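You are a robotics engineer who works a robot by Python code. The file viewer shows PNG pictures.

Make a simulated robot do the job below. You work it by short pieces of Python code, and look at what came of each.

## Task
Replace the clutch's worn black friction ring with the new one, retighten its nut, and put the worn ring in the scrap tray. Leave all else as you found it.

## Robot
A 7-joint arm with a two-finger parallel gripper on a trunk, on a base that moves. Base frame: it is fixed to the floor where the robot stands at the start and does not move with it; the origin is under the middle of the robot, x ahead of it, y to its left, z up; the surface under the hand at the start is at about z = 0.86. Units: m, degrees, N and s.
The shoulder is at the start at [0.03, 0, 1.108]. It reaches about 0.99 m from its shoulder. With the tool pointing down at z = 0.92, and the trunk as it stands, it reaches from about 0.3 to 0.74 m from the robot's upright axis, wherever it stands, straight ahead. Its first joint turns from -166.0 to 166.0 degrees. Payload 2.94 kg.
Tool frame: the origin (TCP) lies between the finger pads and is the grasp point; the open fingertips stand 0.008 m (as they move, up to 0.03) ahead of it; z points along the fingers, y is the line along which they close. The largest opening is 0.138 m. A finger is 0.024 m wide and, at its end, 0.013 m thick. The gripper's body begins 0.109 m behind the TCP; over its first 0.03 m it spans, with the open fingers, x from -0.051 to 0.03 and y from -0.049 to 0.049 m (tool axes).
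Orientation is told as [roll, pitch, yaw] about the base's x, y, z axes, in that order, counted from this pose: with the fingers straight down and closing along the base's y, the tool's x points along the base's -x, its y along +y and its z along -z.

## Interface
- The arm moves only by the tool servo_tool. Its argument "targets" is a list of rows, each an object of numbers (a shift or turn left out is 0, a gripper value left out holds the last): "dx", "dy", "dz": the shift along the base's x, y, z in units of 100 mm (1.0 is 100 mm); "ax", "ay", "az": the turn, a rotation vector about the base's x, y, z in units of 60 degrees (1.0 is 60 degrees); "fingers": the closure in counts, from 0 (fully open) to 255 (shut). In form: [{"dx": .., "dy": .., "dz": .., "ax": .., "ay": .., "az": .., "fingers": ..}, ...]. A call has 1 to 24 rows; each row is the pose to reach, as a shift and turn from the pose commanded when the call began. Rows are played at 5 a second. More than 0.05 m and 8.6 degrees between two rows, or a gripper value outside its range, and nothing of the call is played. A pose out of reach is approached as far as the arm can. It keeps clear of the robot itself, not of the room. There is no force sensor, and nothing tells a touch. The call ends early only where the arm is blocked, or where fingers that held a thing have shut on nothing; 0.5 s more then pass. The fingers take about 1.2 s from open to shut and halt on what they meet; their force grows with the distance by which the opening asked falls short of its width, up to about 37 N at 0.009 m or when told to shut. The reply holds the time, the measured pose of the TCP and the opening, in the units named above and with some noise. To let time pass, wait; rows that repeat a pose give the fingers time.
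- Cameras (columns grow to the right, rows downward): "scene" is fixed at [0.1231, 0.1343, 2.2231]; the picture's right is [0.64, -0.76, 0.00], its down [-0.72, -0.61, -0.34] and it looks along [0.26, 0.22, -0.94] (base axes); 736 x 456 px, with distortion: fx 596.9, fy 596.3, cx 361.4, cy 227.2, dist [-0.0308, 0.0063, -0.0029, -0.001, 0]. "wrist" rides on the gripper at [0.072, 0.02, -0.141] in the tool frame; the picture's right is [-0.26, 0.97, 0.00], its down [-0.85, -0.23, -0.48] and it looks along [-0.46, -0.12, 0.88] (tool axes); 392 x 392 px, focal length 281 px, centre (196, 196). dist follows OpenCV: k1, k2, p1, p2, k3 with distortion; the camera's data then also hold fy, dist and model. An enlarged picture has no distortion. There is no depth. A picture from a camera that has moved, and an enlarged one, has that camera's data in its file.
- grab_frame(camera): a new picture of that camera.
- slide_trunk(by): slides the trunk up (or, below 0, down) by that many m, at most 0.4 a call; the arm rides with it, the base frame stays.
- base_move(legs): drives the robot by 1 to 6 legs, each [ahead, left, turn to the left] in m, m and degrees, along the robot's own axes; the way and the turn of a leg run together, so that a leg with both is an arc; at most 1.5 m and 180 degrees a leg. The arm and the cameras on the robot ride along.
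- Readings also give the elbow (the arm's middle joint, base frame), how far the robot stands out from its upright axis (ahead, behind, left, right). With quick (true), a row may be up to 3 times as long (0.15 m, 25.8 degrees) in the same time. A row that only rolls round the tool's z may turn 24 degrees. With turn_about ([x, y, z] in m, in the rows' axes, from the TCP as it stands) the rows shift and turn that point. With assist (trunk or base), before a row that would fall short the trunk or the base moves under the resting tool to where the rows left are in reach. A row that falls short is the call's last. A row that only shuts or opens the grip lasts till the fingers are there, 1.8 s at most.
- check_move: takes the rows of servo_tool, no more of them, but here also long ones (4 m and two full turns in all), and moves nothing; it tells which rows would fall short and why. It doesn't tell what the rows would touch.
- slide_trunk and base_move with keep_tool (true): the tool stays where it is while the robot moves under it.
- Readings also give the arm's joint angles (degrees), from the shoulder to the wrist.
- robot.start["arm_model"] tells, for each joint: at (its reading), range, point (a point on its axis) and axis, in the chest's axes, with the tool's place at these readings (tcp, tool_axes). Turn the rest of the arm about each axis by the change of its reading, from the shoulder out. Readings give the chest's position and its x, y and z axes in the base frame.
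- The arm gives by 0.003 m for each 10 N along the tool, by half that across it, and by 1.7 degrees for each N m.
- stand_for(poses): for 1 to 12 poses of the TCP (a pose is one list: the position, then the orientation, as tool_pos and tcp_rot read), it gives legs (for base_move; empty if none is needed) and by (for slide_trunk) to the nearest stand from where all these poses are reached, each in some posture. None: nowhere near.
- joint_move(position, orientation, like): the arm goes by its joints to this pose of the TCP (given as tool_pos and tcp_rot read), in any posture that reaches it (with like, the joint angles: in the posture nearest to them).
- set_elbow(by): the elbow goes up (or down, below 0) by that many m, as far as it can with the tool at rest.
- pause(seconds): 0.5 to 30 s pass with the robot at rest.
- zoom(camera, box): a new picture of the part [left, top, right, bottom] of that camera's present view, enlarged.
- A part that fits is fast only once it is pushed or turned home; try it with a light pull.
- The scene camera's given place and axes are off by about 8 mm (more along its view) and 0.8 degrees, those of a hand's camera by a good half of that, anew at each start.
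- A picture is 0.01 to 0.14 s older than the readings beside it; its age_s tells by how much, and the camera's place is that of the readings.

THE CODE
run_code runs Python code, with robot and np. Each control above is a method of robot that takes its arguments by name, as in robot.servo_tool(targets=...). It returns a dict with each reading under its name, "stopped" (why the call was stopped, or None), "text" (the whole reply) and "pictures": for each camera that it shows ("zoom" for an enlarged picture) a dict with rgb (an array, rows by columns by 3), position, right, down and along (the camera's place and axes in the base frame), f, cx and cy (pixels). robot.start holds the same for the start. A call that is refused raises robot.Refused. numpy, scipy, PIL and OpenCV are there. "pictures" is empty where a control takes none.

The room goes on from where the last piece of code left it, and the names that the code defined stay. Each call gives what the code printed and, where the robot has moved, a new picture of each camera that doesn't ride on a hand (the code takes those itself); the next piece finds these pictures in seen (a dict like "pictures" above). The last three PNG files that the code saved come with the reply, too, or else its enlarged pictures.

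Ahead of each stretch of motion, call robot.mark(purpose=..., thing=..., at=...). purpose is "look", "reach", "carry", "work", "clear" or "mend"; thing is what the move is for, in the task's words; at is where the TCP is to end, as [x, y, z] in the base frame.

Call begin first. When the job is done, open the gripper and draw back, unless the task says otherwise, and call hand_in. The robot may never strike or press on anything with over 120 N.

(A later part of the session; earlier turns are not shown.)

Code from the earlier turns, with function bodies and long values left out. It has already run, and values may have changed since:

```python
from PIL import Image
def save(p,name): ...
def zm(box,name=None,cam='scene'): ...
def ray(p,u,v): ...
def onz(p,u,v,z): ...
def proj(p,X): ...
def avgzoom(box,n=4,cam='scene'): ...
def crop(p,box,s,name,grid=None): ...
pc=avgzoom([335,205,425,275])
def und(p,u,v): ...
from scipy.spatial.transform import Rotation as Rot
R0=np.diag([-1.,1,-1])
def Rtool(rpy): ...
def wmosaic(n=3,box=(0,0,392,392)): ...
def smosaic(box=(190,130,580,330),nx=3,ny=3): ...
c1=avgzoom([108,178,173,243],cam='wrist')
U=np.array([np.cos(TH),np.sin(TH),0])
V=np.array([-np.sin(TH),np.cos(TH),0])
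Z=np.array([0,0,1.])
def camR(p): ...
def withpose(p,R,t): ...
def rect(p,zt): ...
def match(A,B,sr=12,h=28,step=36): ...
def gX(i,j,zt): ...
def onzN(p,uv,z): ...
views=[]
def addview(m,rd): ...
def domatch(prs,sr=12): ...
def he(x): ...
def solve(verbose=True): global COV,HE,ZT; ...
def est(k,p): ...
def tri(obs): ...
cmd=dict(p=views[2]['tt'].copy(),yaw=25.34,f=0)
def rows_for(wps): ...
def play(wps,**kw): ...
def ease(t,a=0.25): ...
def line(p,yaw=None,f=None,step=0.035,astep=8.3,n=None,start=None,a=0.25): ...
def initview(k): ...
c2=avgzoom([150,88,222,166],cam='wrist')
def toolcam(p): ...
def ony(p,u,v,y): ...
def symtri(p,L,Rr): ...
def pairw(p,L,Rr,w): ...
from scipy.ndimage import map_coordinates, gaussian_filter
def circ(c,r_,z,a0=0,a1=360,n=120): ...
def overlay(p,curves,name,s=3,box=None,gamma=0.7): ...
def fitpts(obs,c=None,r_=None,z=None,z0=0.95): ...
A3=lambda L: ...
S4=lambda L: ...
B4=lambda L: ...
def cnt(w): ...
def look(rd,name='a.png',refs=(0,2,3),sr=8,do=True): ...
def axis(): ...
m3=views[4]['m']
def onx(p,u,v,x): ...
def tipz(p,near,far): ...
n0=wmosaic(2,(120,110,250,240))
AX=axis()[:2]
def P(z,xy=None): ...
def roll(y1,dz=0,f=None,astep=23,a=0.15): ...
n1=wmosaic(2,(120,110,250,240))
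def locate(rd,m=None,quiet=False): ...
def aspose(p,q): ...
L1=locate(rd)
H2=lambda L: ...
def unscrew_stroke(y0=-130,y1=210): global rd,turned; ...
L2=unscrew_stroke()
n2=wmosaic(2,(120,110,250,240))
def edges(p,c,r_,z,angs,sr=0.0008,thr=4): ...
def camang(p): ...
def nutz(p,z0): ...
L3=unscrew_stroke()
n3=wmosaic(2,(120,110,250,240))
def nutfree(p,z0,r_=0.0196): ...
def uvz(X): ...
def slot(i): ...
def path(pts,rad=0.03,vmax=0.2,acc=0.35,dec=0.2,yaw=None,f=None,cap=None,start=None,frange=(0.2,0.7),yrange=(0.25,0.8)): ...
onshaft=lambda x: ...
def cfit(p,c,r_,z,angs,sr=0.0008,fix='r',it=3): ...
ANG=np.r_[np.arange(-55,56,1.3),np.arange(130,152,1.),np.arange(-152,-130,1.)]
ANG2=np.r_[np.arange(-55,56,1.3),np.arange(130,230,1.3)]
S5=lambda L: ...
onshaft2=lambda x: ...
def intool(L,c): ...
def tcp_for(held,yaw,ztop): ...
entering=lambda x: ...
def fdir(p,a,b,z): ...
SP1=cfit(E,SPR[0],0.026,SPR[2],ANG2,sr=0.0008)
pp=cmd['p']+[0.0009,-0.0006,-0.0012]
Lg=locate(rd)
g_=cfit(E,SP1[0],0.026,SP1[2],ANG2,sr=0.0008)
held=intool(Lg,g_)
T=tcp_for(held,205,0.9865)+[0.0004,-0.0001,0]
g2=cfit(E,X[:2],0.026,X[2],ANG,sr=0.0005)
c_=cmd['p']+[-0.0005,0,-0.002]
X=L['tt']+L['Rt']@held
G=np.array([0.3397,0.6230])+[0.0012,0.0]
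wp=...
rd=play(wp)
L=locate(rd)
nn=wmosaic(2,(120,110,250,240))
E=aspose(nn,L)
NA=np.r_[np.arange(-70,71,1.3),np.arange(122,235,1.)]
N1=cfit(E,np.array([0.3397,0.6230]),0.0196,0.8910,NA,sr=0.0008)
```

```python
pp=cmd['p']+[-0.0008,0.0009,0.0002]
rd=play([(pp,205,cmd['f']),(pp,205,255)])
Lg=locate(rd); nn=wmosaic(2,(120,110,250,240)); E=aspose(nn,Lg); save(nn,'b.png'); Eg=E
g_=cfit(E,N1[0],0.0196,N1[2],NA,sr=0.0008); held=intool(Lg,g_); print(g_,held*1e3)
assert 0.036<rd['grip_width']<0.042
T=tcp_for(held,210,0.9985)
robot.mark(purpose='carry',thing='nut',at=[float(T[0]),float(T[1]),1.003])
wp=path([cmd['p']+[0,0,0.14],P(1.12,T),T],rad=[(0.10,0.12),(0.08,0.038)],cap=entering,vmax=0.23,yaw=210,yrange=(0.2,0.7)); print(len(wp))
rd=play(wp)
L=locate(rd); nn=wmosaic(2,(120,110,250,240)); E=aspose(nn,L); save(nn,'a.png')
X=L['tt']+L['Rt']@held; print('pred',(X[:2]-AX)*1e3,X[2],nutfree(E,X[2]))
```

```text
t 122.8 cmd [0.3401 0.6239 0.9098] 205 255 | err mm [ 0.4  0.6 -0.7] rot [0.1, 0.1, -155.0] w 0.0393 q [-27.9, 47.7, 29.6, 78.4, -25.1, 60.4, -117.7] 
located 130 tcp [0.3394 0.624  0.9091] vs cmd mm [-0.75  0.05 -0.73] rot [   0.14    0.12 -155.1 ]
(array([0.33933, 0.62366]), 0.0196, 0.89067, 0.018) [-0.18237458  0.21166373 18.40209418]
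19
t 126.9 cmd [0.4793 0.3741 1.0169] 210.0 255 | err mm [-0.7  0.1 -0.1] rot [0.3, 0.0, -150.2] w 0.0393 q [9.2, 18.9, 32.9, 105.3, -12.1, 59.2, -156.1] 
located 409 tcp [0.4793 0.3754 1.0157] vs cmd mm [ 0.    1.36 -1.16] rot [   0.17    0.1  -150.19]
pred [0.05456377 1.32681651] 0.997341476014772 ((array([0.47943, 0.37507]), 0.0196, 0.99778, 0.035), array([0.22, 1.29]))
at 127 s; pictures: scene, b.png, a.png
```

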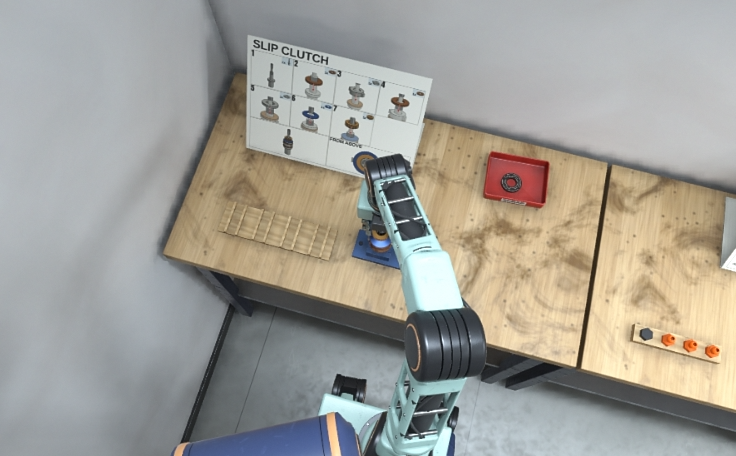

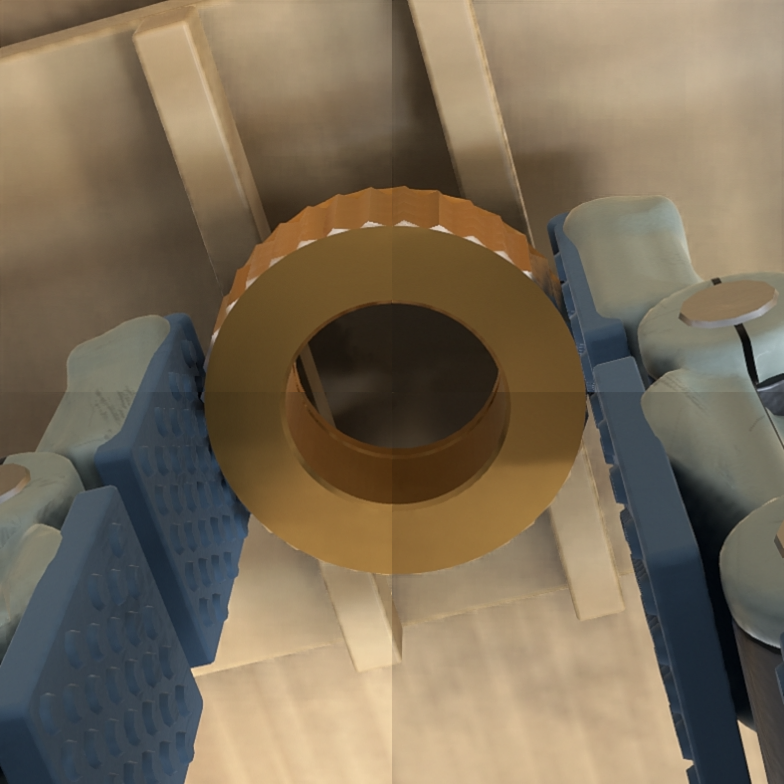

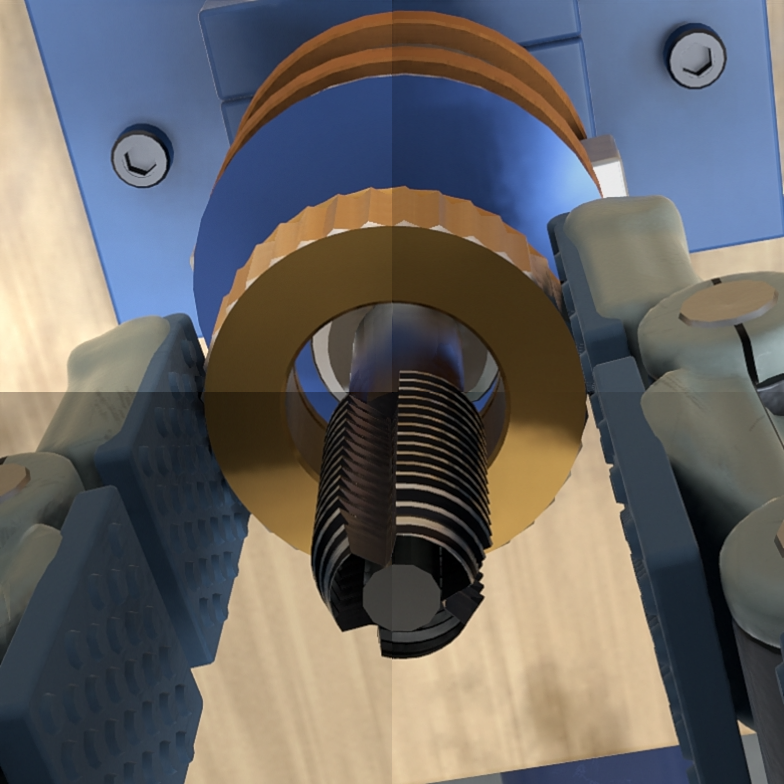

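```python
c_=cmd['p']+[0.0,-0.0015,-0.002]
wp=path([c_,np.r_[c_[:2],1.0027]],rad=0.001,vmax=0.025,acc=0.05,dec=0.06); print(len(wp))
rd=play(wp); print(rd['chest axes'][2])
L=locate(rd); nn=wmosaic(2,(120,110,250,240)); E=aspose(nn,L); save(nn,'a.png')
X=L['tt']+L['Rt']@held; print('pred',(X[:2]-AX)*1e3,X[2],nutfree(E,X[2]))
```

```text
5
t 128.1 cmd [0.4793 0.3726 1.0027] 210.0 255 | err mm [0.  0.7 2.8] rot [0.2, 0.0, -150.2] w 0.0393 q [9.1, 19.8, 32.5, 106.4, -12.7, 57.3, -155.7] 
[-0.0003, -0.0002, 1.0]
located 376 tcp [0.4793 0.374  1.0033] vs cmd mm [0.03 1.42 0.57] rot [   0.16    0.13 -150.18]
pred [ 0.094009  -0.1051209] 0.9848668880187964 ((array([0.47944, 0.37364]), 0.0196, 0.98526, 0.024), array([ 0.23, -0.14]))
at 128 s; pictures: scene, a.png
```

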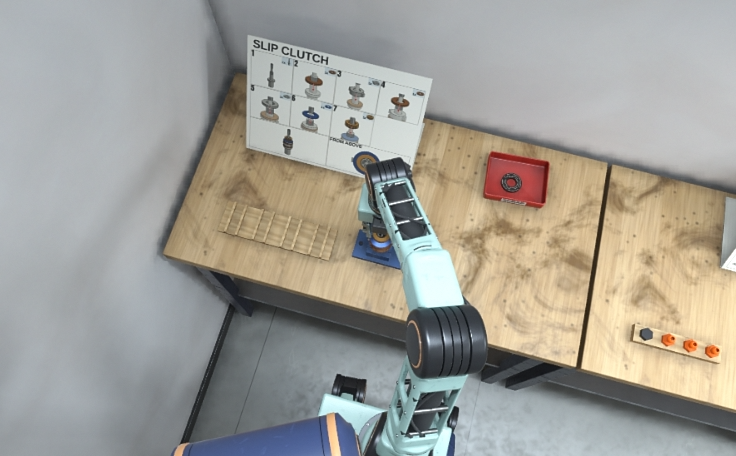

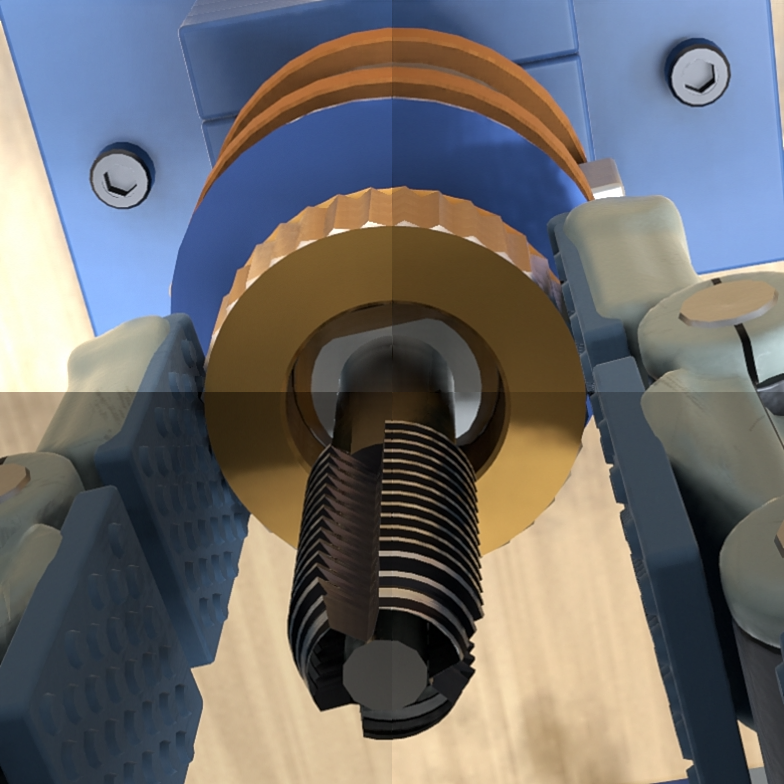

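```python
robot.mark(purpose='work',thing='nut',at=[float(AX[0]),float(AX[1]),1.0015])
CX_=AX+[0,-0.0007]
rd=play(line(P(1.0012,CX_),-130,astep=23,a=0.15)); print(rd['chest axes'][2]); back=340
L=locate(rd); nn=wmosaic(2,(120,110,250,240)); E=aspose(nn,L); save(nn,'a.png'); print(nutfree(E,L['tt'][2]-0.018))
```

```text
t 132.1 cmd [0.4792 0.3731 1.0012] -130.0 255 | err mm [-0.5  0.9 -0.5] rot [0.1, 0.2, -130.2] w 0.0393 q [-40.1, 19.0, -26.7, 106.7, 10.0, 56.4, 164.6] 
[-0.0001, 0.0, 1.0]
located 507 tcp [0.4792 0.3738 1.0019] vs cmd mm [-0.03  0.73  0.69] rot [   0.15    0.21 -130.09]
((array([0.47939, 0.37357]), 0.0196, 0.98377, 0.024), array([ 0.18, -0.21]))
at 132 s; pictures: scene, a.png
```

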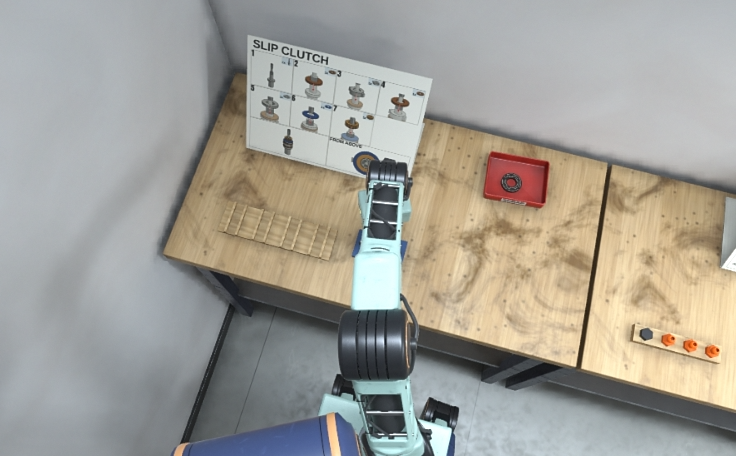

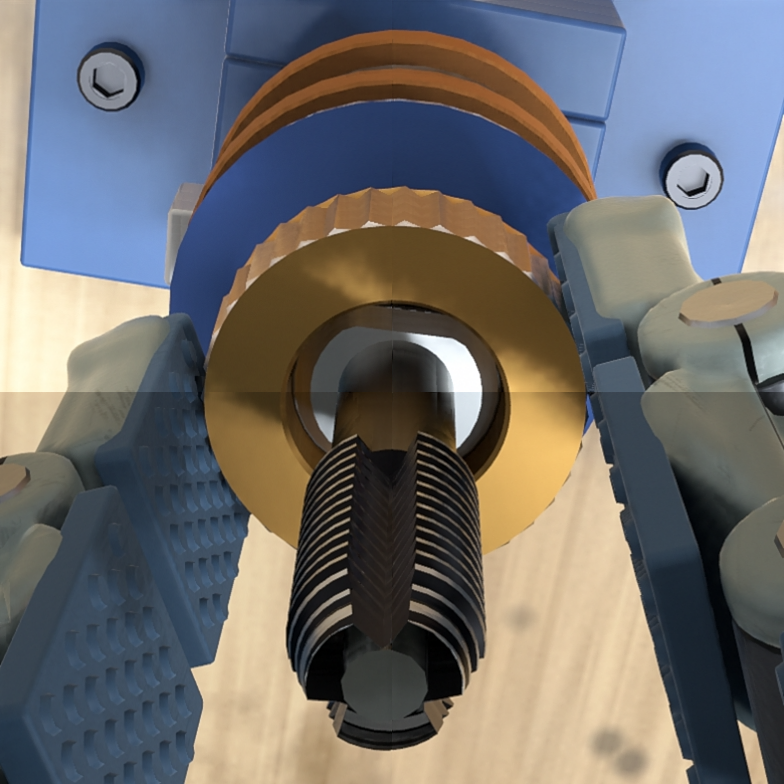

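```python
L0=locate(views[4]['rd'],m3,quiet=True); print('as found',nutfree(aspose(n0,L0),0.9788),nutz(aspose(n0,L0),0.9788))
znut=0.98377
def screw_stroke(y0=210,y1=-130,**kw):
    global back,rd,znut,L,nn,E
    z0=znut+0.0188
    robot.mark(purpose='work',thing='nut',at=[float(AX[0]),float(AX[1]),float(z0-0.0015)])
    o=cnt(0.050); first=(cmd['p'].copy(),cmd['yaw'],o)
    rd=play([first]+line(P(z0,CX_),y0,o,astep=23,a=0.15,start=first)+[(P(z0,CX_),y0,255)])
    if rd['stopped']: return
    rd=play(roll(y1,-(y0-y1)/360*0.0015-0.0003,**kw)); back+=y0-y1
    L=locate(rd); nn=wmosaic(2,(120,110,250,240)); E=aspose(nn,L); save(nn,'a.png')
    f_=nutfree(E,znut-(y0-y1)/360*0.0015); print('back',back,f_,'drop mm',round((znut-f_[0][2])*1e3,2),nutz(E,f_[0][2])); znut=f_[0][2]
screw_stroke()
if not rd['stopped']: screw_stroke()
```

```text
as found ((array([0.47938, 0.37379]), 0.0196, 0.97931, 0.058), array([0.17, 0.01])) (array([0.47921, 0.37378]), 0.0196, 0.97896, 0.056)
t 137.2 cmd [0.4792 0.3731 1.0026] 210 255 | err mm [-0.8  0.7 -2. ] rot [0.1, 0.1, -150.2] w 0.0391 q [8.7, 19.8, 32.0, 106.7, -12.4, 56.9, -156.1] 
t 141.2 cmd [0.4792 0.3731 1.0009] -130.0 255 | err mm [ 0.3 -1.   0.2] rot [0.2, 0.2, -130.0] w 0.039 q [-38.2, 18.7, -24.3, 106.9, 9.1, 56.1, 165.2] 
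located 514 tcp [0.479  0.3735 1.0004] vs cmd mm [-0.2   0.42 -0.42] rot [   0.08    0.21 -129.95]
back 680 ((array([0.47919, 0.37337]), 0.0196, 0.98222, 0.021), array([-0.02, -0.41])) drop mm 1.55 (array([0.47921, 0.37378]), 0.0196, 0.98275, 0.167)
t 146.3 cmd [0.4792 0.3731 1.001 ] 210 255 | err mm [ 0.1 -1.2 -0.1] rot [0.0, 0.0, -149.9] w 0.0398 q [8.6, 19.9, 31.8, 106.7, -12.4, 56.8, -156.3] 
t 150.3 cmd [0.4792 0.3731 0.9993] -130.0 255 | err mm [-0.2 -0.6  0.4] rot [0.1, 0.0, -130.2] w 0.0398 q [-38.6, 18.9, -24.8, 106.9, 9.4, 56.1, 165.1] 
located 500 tcp [0.4789 0.3732 0.9989] vs cmd mm [-0.34  0.14 -0.45] rot [   0.08    0.04 -130.13]
back 1020 ((array([0.47949, 0.37351]), 0.0196, 0.98099, 0.028), array([ 0.28, -0.27])) drop mm 1.23 (array([0.47921, 0.37378]), 0.0196, 0.98071, 0.182)
at 150 s; pictures: scene, a.png
```

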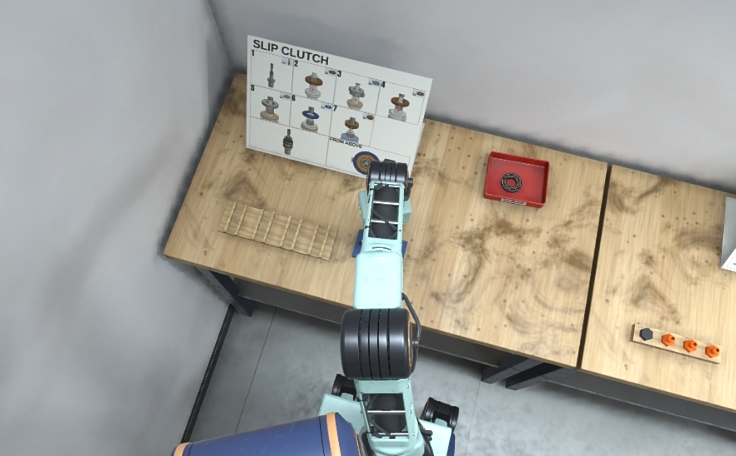

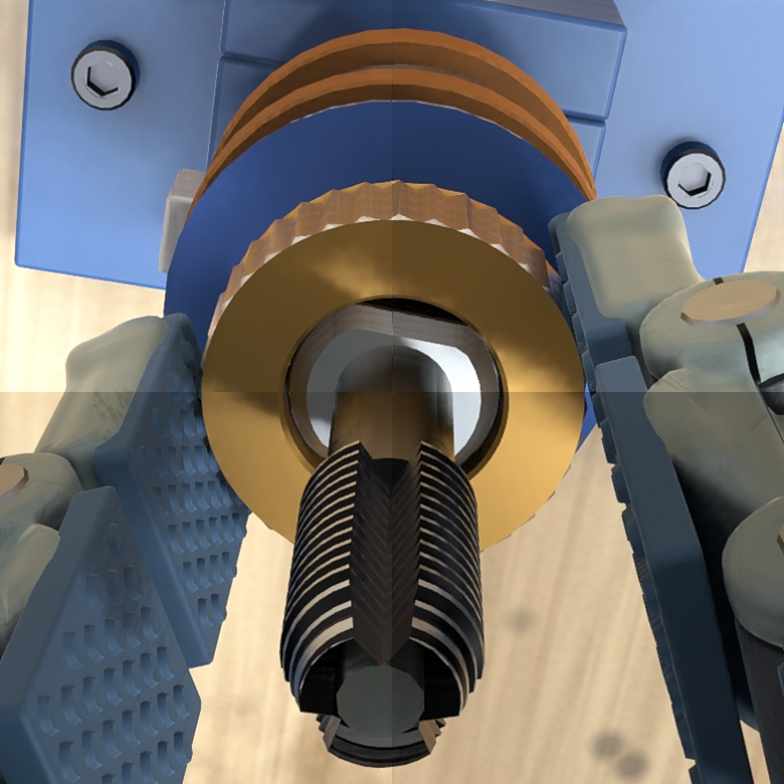

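```python
screw_stroke()
def knurl(p,c,z):
    ca=camang(p); a=ca+np.arange(-45,45,0.1); X=np.stack([c[0]+0.01985*np.cos(np.radians(a)),c[1]+0.01985*np.sin(np.radians(a)),np.full(len(a),z-0.0001)],1)
    uv=proj(p,X); v=map_coordinates(p['rgb'][...,2].astype(float),[uv[:,1]-.5,uv[:,0]-.5],order=1); v=(v-v.mean())*np.hanning(len(v))
    amp={n:np.sum(v*np.exp(1j*np.radians(a)*n)) for n in range(24,48)}; n=max(amp,key=lambda k:abs(amp[k]))
    return n,round(np.degrees(np.angle(amp[36]))/36%10,2)
f_=nutfree(E,znut)[0]; print('now',knurl(E,f_[0],f_[2]))
E00=aspose(n0,L0); f0=nutfree(E00,0.9788)[0]; print('as found',knurl(E00,f0[0],f0[2]))
crop(nn,(170,170,620,600),3,'a.png'); crop(n0,(170,170,620,600),3,'b.png')
```

```text
t 155.4 cmd [0.4792 0.3731 0.9998] 210 255 | err mm [-0.2 -0.4 -0.2] rot [0.1, 0.0, -149.8] w 0.0395 q [8.6, 20.0, 31.8, 107.0, -12.6, 56.4, -156.1] 
t 159.4 cmd [0.4792 0.3731 0.9981] -130.0 255 | err mm [ 0.3  0.2 -1.2] rot [0.2, 0.2, -130.1] w 0.0395 q [-39.0, 19.1, -25.3, 107.2, 9.6, 55.6, 164.8] 
located 502 tcp [0.4788 0.3732 0.9974] vs cmd mm [-0.38  0.11 -0.72] rot [   0.12    0.16 -130.08]
back 1360 ((array([0.47944, 0.37344]), 0.0196, 0.97956, 0.025), array([ 0.23, -0.34])) drop mm 1.43 (array([0.47921, 0.37378]), 0.0196, 0.97945, 0.202)
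now (36, np.float64(2.24))
as found (36, np.float64(4.78))
at 159 s; pictures: scene, a.png, b.png
```

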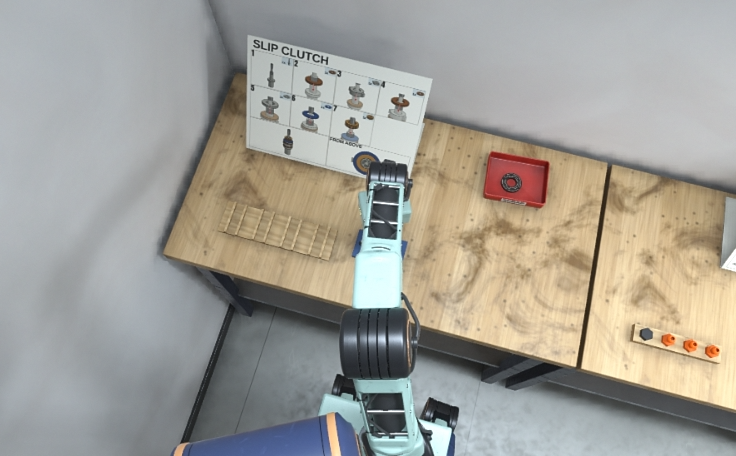

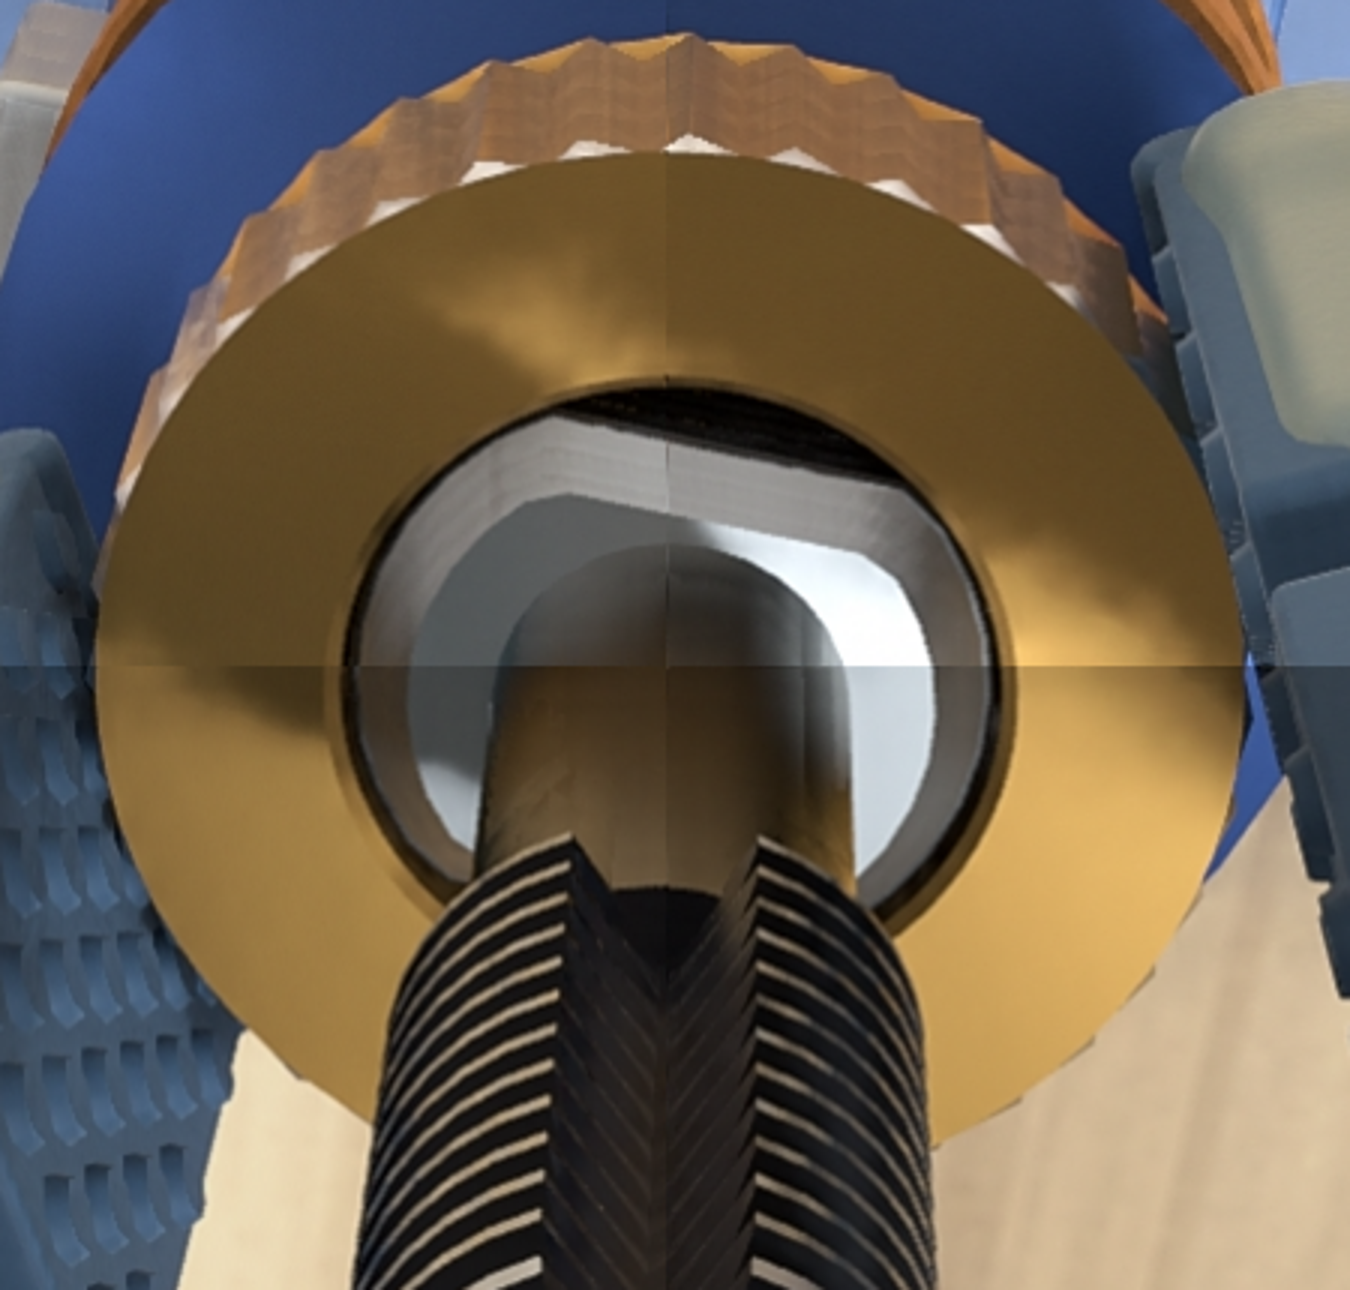

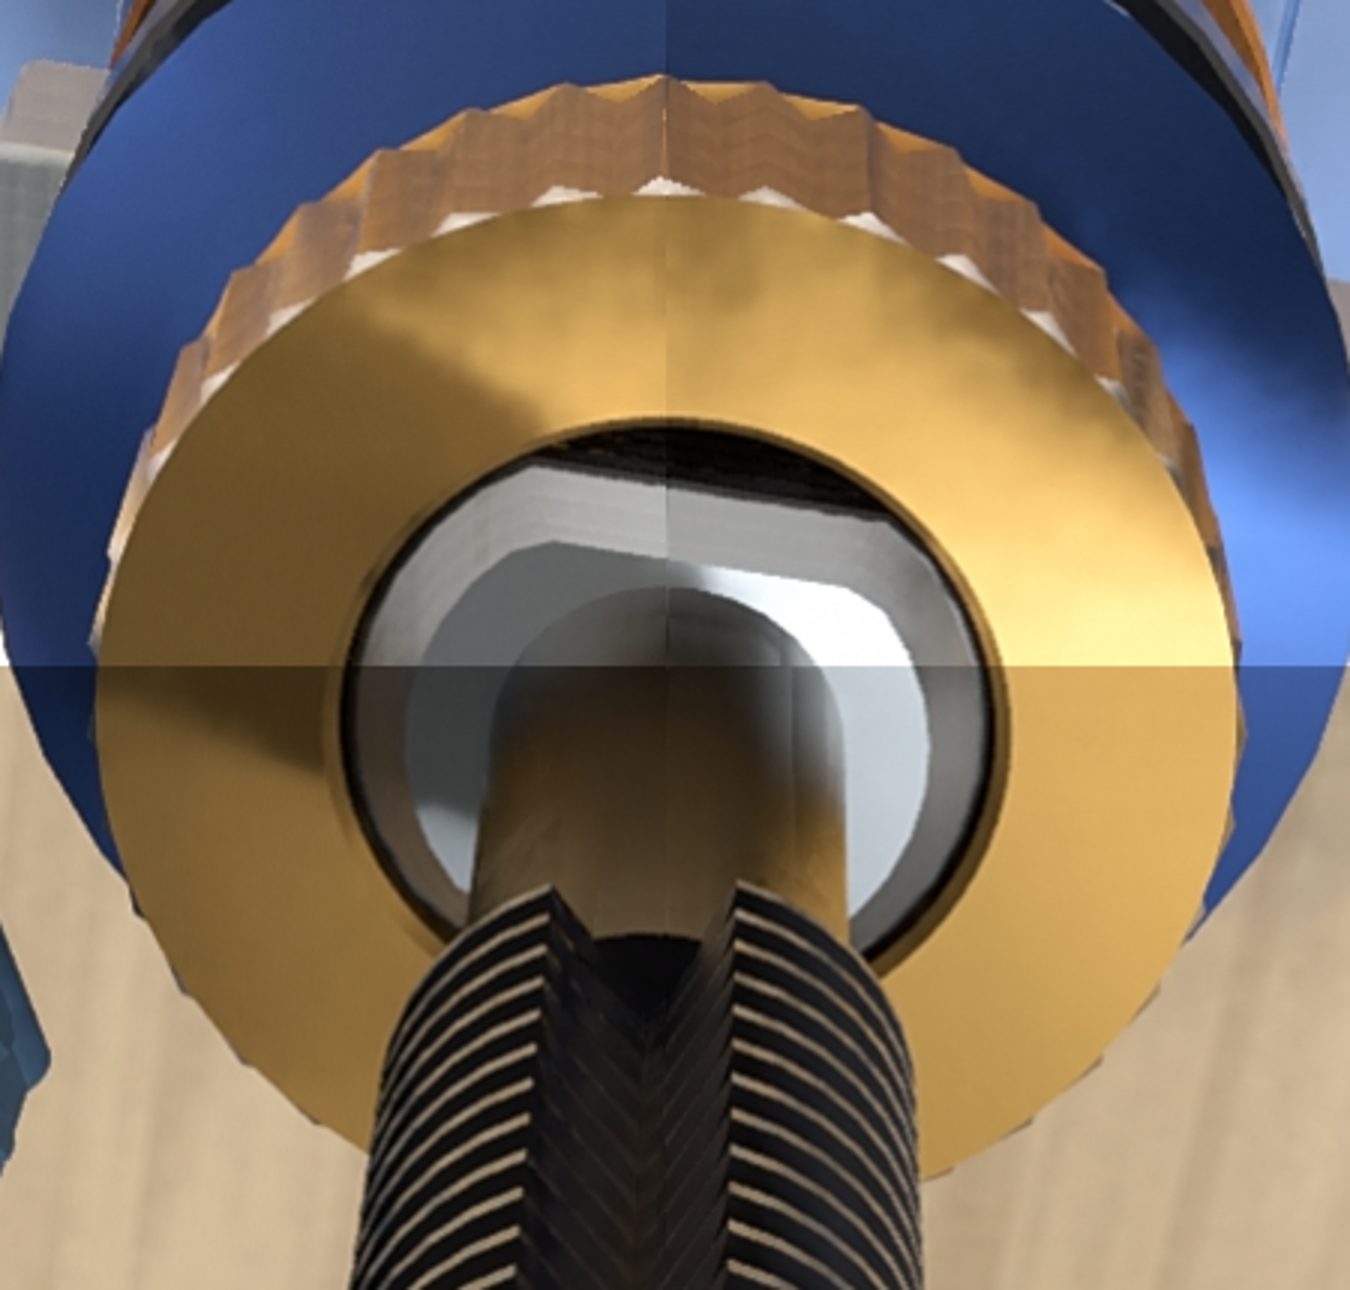

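```python
def state(tag=''):
    global L,nn,E,znut
    L=locate(rd); nn=wmosaic(2,(120,110,250,240)); E=aspose(nn,L); f_=nutfree(E,znut)[0]; f_=nutfree(E,f_[2])[0]; znut=f_[2]
    yw=Rot.from_matrix(L['Rt']@R0).as_euler('xyz',degrees=True)[2]; kp=knurl(E,f_[0],f_[2])
    print(tag,'nut',f_,'yaw lag',round((yw-cmd['yaw']+180)%360-180,2),'knurl world',kp,'in hand',round((kp[1]-yw)%10,2))
z0=znut+0.0192
robot.mark(purpose='work',thing='nut',at=[float(AX[0]),float(AX[1]),0.997])
o=cnt(0.050); first=(cmd['p'].copy(),cmd['yaw'],o); CX_=AX+[0.0003,-0.0002]
rd=play([first]+line(P(z0,CX_),210,o,astep=23,a=0.15,start=first)+[(P(z0,CX_),210,255)])
state('gripped'); save(nn,'b.png')
rd=play(roll(-5,-0.0010,astep=20,a=0.25)); back+=215; znut-=0.0006
state('turned'); save(nn,'a.png')
```

```text
t 164.5 cmd [0.4795 0.3736 0.9988] 210 255 | err mm [-1.  -0.3 -0.3] rot [0.1, -0.1, -150.0] w 0.0389 q [8.0, 20.1, 31.2, 106.6, -12.4, 56.8, -156.2] 
located 345 tcp [0.4791 0.3736 0.9985] vs cmd mm [-0.39  0.02 -0.3 ] rot [   0.13   -0.18 -150.01]
gripped nut (array([0.47938, 0.37343]), 0.0196, 0.97941, 0.02) yaw lag -0.01 knurl world (36, np.float64(2.16)) in hand 2.17
t 167.8 cmd [0.4795 0.3736 0.9978] -5.0 255 | err mm [ 1.1 -1.3 -0.8] rot [-0.1, 0.1, -4.2] w 0.04 q [-21.6, 17.9, -4.6, 106.6, 1.7, 55.8, 45.6] 
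located 822 tcp [0.4796 0.3733 0.9976] vs cmd mm [ 0.13 -0.25 -0.2 ] rot [-0.12  0.18 -3.91]
turned nut (array([0.47891, 0.37361]), 0.0196, 0.97945, 0.066) yaw lag 1.09 knurl world (36, np.float64(3.54)) in hand 7.45
at 168 s; pictures: scene, b.png, a.png
```

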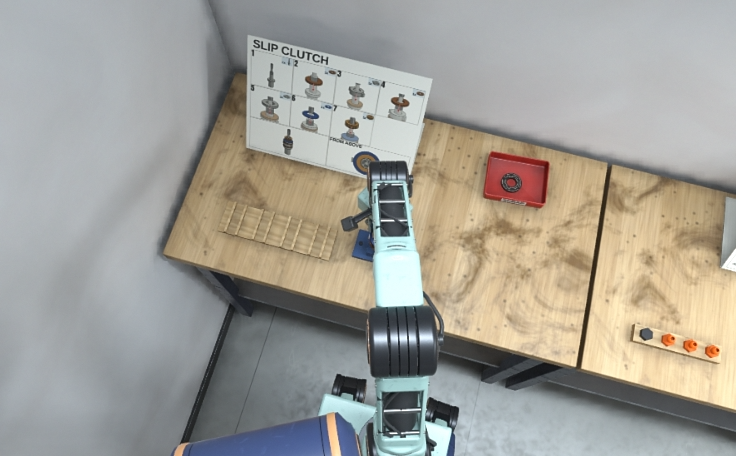

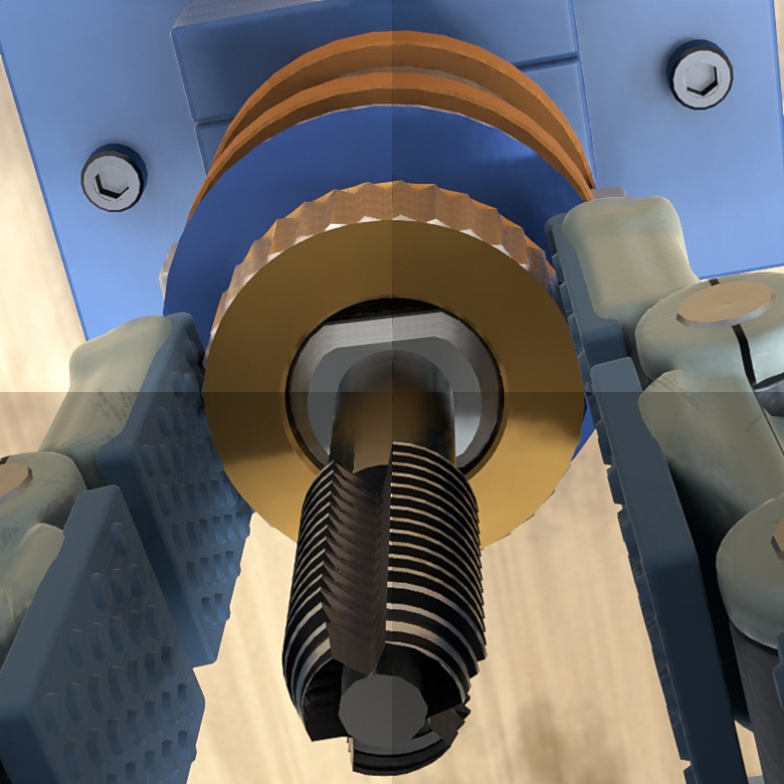

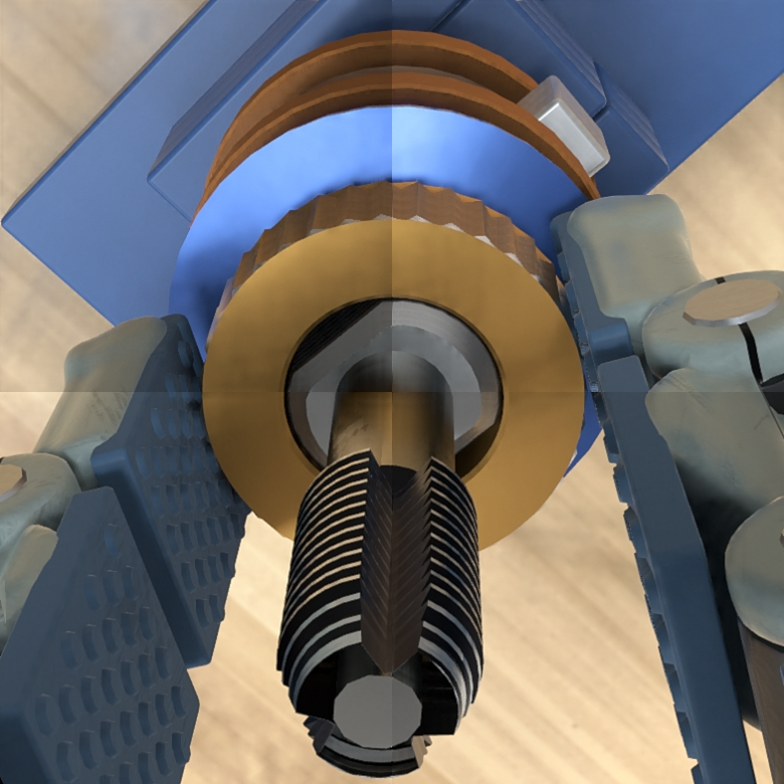

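```python
rd=play(roll(-30,0,astep=7,a=0.25))
state('check'); save(nn,'a.png'); print(nutz(E,znut))
sz=avgzoom([335,205,425,275],6); crop(sz,(270,100,480,330),4,'b.png',20); crop(pc,(270,100,480,330),4,'c.png',20)
```

```text
t 169.0 cmd [0.4795 0.3736 0.9978] -30.0 255 | err mm [ 0.9 -1.3 -0.8] rot [-0.3, 0.2, -28.8] w 0.0394 q [-24.9, 18.1, -8.6, 106.6, 3.4, 55.8, 69.0] 
located 900 tcp [0.4794 0.3733 0.9975] vs cmd mm [-0.13 -0.23 -0.24] rot [ -0.17   0.17 -28.8 ]
check nut (array([0.47899, 0.37374]), 0.0196, 0.97956, 0.084) yaw lag 1.2 knurl world (36, np.float64(3.35)) in hand 2.15
(array([0.47921, 0.37378]), 0.0196, 0.9793, 0.105)
at 169 s; pictures: scene, a.png, b.png, c.png
```

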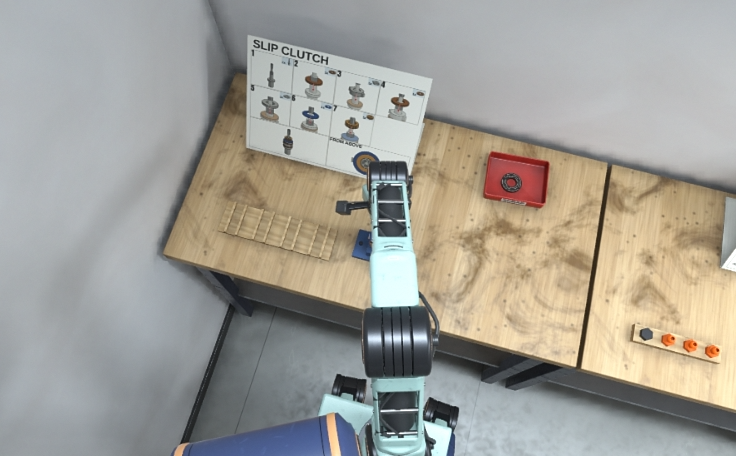

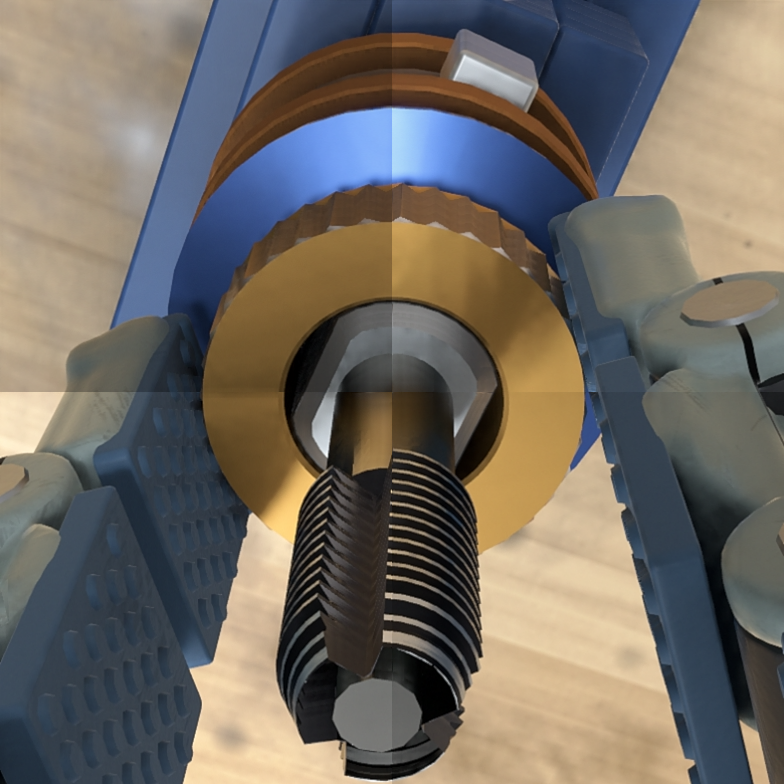

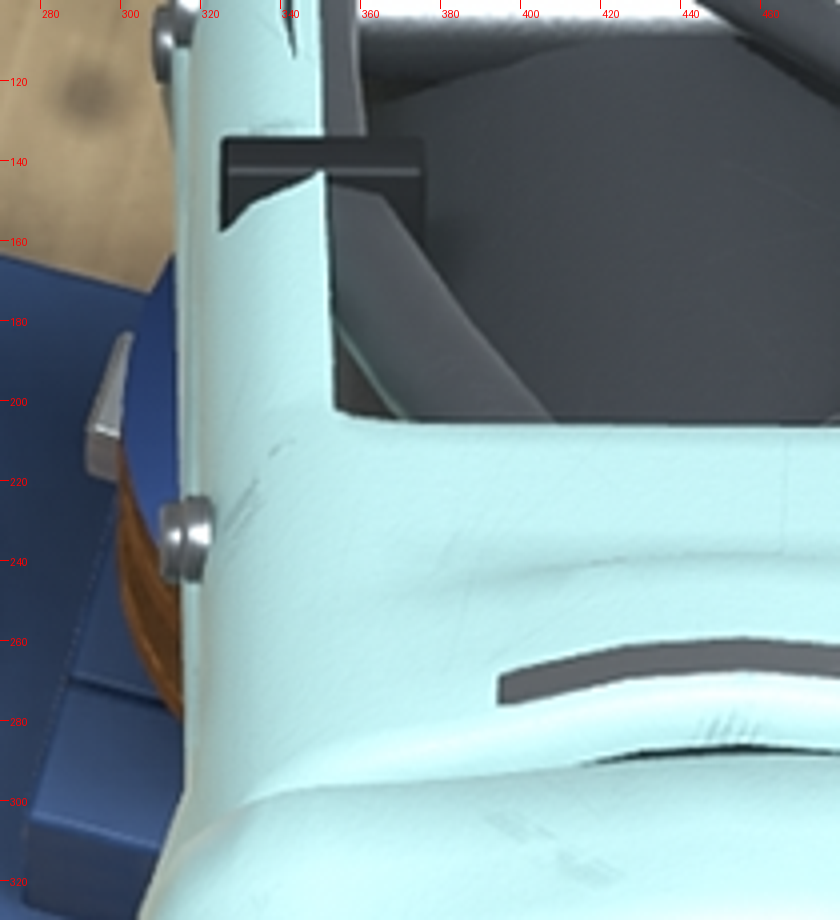

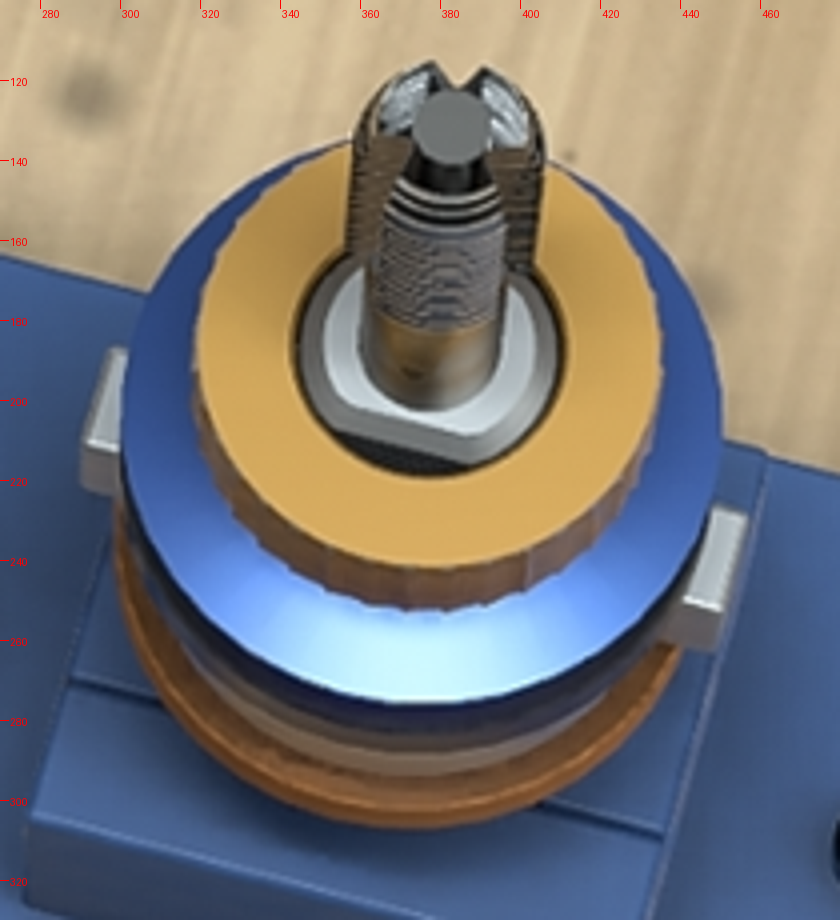

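```python
Eend=E; Lend=L
def center_ray(p,z,angs,r_=0.0196):
    f_=cfit(p,AX,r_,z,angs,sr=0.0006,fix='z',it=4); return f_
A_=np.r_[np.arange(-70,71,1.3),np.arange(122,150,1.),np.arange(-150,-128,1.)]
Aall=np.arange(-145,146,1.3)
obs=[]
for nme,p,an in [('n0',E00,A_),('n0 all',E00,Aall),('c1',est(2,c1),Aall),('c2',est(3,c2),Aall),('scene',est(0,pc),Aall)]:
    f_=center_ray(p,0.9786,an); print(nme,((f_[0]-AX)*1e3).round(2),f_[1:],round(camang(p))); obs.append((p,*proj(p,np.r_[f_[0],f_[2]])[0]))
print('as found',tri(obs[1:]))
for nme,p,z in [('n1',aspose(n1,L1),0.9800),('n2',aspose(n2,L2),0.98142),('end',Eend,0.9786)]:
    f_=center_ray(p,z,A_); t_=cfit(p,AX,0.0031,axis()[2],np.arange(0,360,4),sr=0.0006,fix='z')
    print(nme,((f_[0]-AX)*1e3).round(2),f_[1:],round(camang(p)),'shaft top',((t_[0]-AX)*1e3).round(2),t_[1])
t_=cfit(E00,AX,0.0031,axis()[2],np.arange(0,360,4),sr=0.0006,fix='z'); print('shaft top as found',((t_[0]-AX)*1e3).round(2),t_[1])
for nme,p,Lx,z in [('n0',E00,L0,0.9788),('n1',aspose(n1,L1),L1,0.98),('n2',aspose(n2,L2),L2,0.9814),('n3',aspose(n3,L3),L3,0.9828)]:
    f_=nutfree(p,z)[0]; yw=Rot.from_matrix(Lx['Rt']@R0).as_euler('xyz',degrees=True)[2]; print(nme,'in hand',round((knurl(p,f_[0],f_[2])[1]-yw)%10,2))
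```

```text
n0 [-0.11 -0.16] (0.01968, 0.9786, 0.042) 32
n0 all [-0.14 -0.15] (0.0197, 0.9786, 0.049) 32
c1 [-0.1  -0.05] (0.01972, 0.9786, 0.079) 171
c2 [-0.16 -0.12] (0.01974, 0.9786, 0.035) 35
scene [ 0.08 -0.03] (0.01975, 0.9786, 0.062) -146
as found (array([0.4791261 , 0.37370095, 0.9787372 ]), [array([-0.3, -0.2]), array([-0.3,  0.5]), array([ 0.1, -0.3]), array([-0.2,  0.3])])
n1 [0.08 0.05] (0.01958, 0.98, 0.019) 9 shaft top [-0.04 -0.03] 0.00328
n2 [0.09 0.03] (0.01961, 0.98142, 0.024) 11 shaft top [-0.05 -0.04] 0.0033
end [ 0.08 -0.35] (0.01971, 0.9786, 0.07) 133 shaft top [ 0.05 -0.25] 0.00327
shaft top as found [-0.09 -0.11] 0.00335
n0 in hand 4.67
n1 in hand 3.15
n2 in hand 1.34
n3 in hand 1.11
at 169 s; pictures: none, as the robot has not moved
```

```python
END=0.49*U+0.0*V+1.13*Z
robot.mark(purpose='clear',thing='nut',at=[float(x) for x in END])
first=(cmd['p'].copy(),-29,cnt(0.056))
wp=[first]+path([cmd['p']+[0,0,0.125],END],rad=[(0.045,0.07)],vmax=0.2,start=first,f=0,frange=(0.15,0.9),yaw=0,yrange=(0.3,1.0))
rd=play(wp)
sz=avgzoom([335,205,425,275],6); Es=est(0,sz)
im=Image.new('RGB',(1680,920))
for i,p in enumerate((pc,sz)): im.paste(Image.fromarray(p['rgb']).crop((270,100,480,330)).resize((840,920),Image.BICUBIC),(840*i,0))
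im.save('a.png')
o_=[]
for p,an in [(Eend,A_),(Es,Aall)]:
    f_=center_ray(p,0.9786,an); print(((f_[0]-AX)*1e3).round(2),f_[1:]); o_.append((p,*proj(p,np.r_[f_[0],f_[2]])[0]))
print(tri(o_))
zm([200,120,570,300],'b.png')
mm=wmosaic(3); save(mm,'c.png')
```

```text
t 171.8 cmd [0.4441 0.2071 1.13  ] 0.0 0 | err mm [-1.9 -0.1 -0.8] rot [-0.1, 0.0, -0.3] w 0.1374 q [-16.6, -9.0, -14.4, 115.2, -2.4, 73.6, 28.6] 
[ 0.08 -0.35] (0.01971, 0.9786, 0.07)
[ 0.2 -0.3] (0.01976, 0.9786, 0.047)
(array([0.47932345, 0.37345694, 0.97869065]), [array([0.4, 0.4]), array([-0.1,  0.1])])
at 172 s; pictures: scene, a.png, b.png, c.png
```

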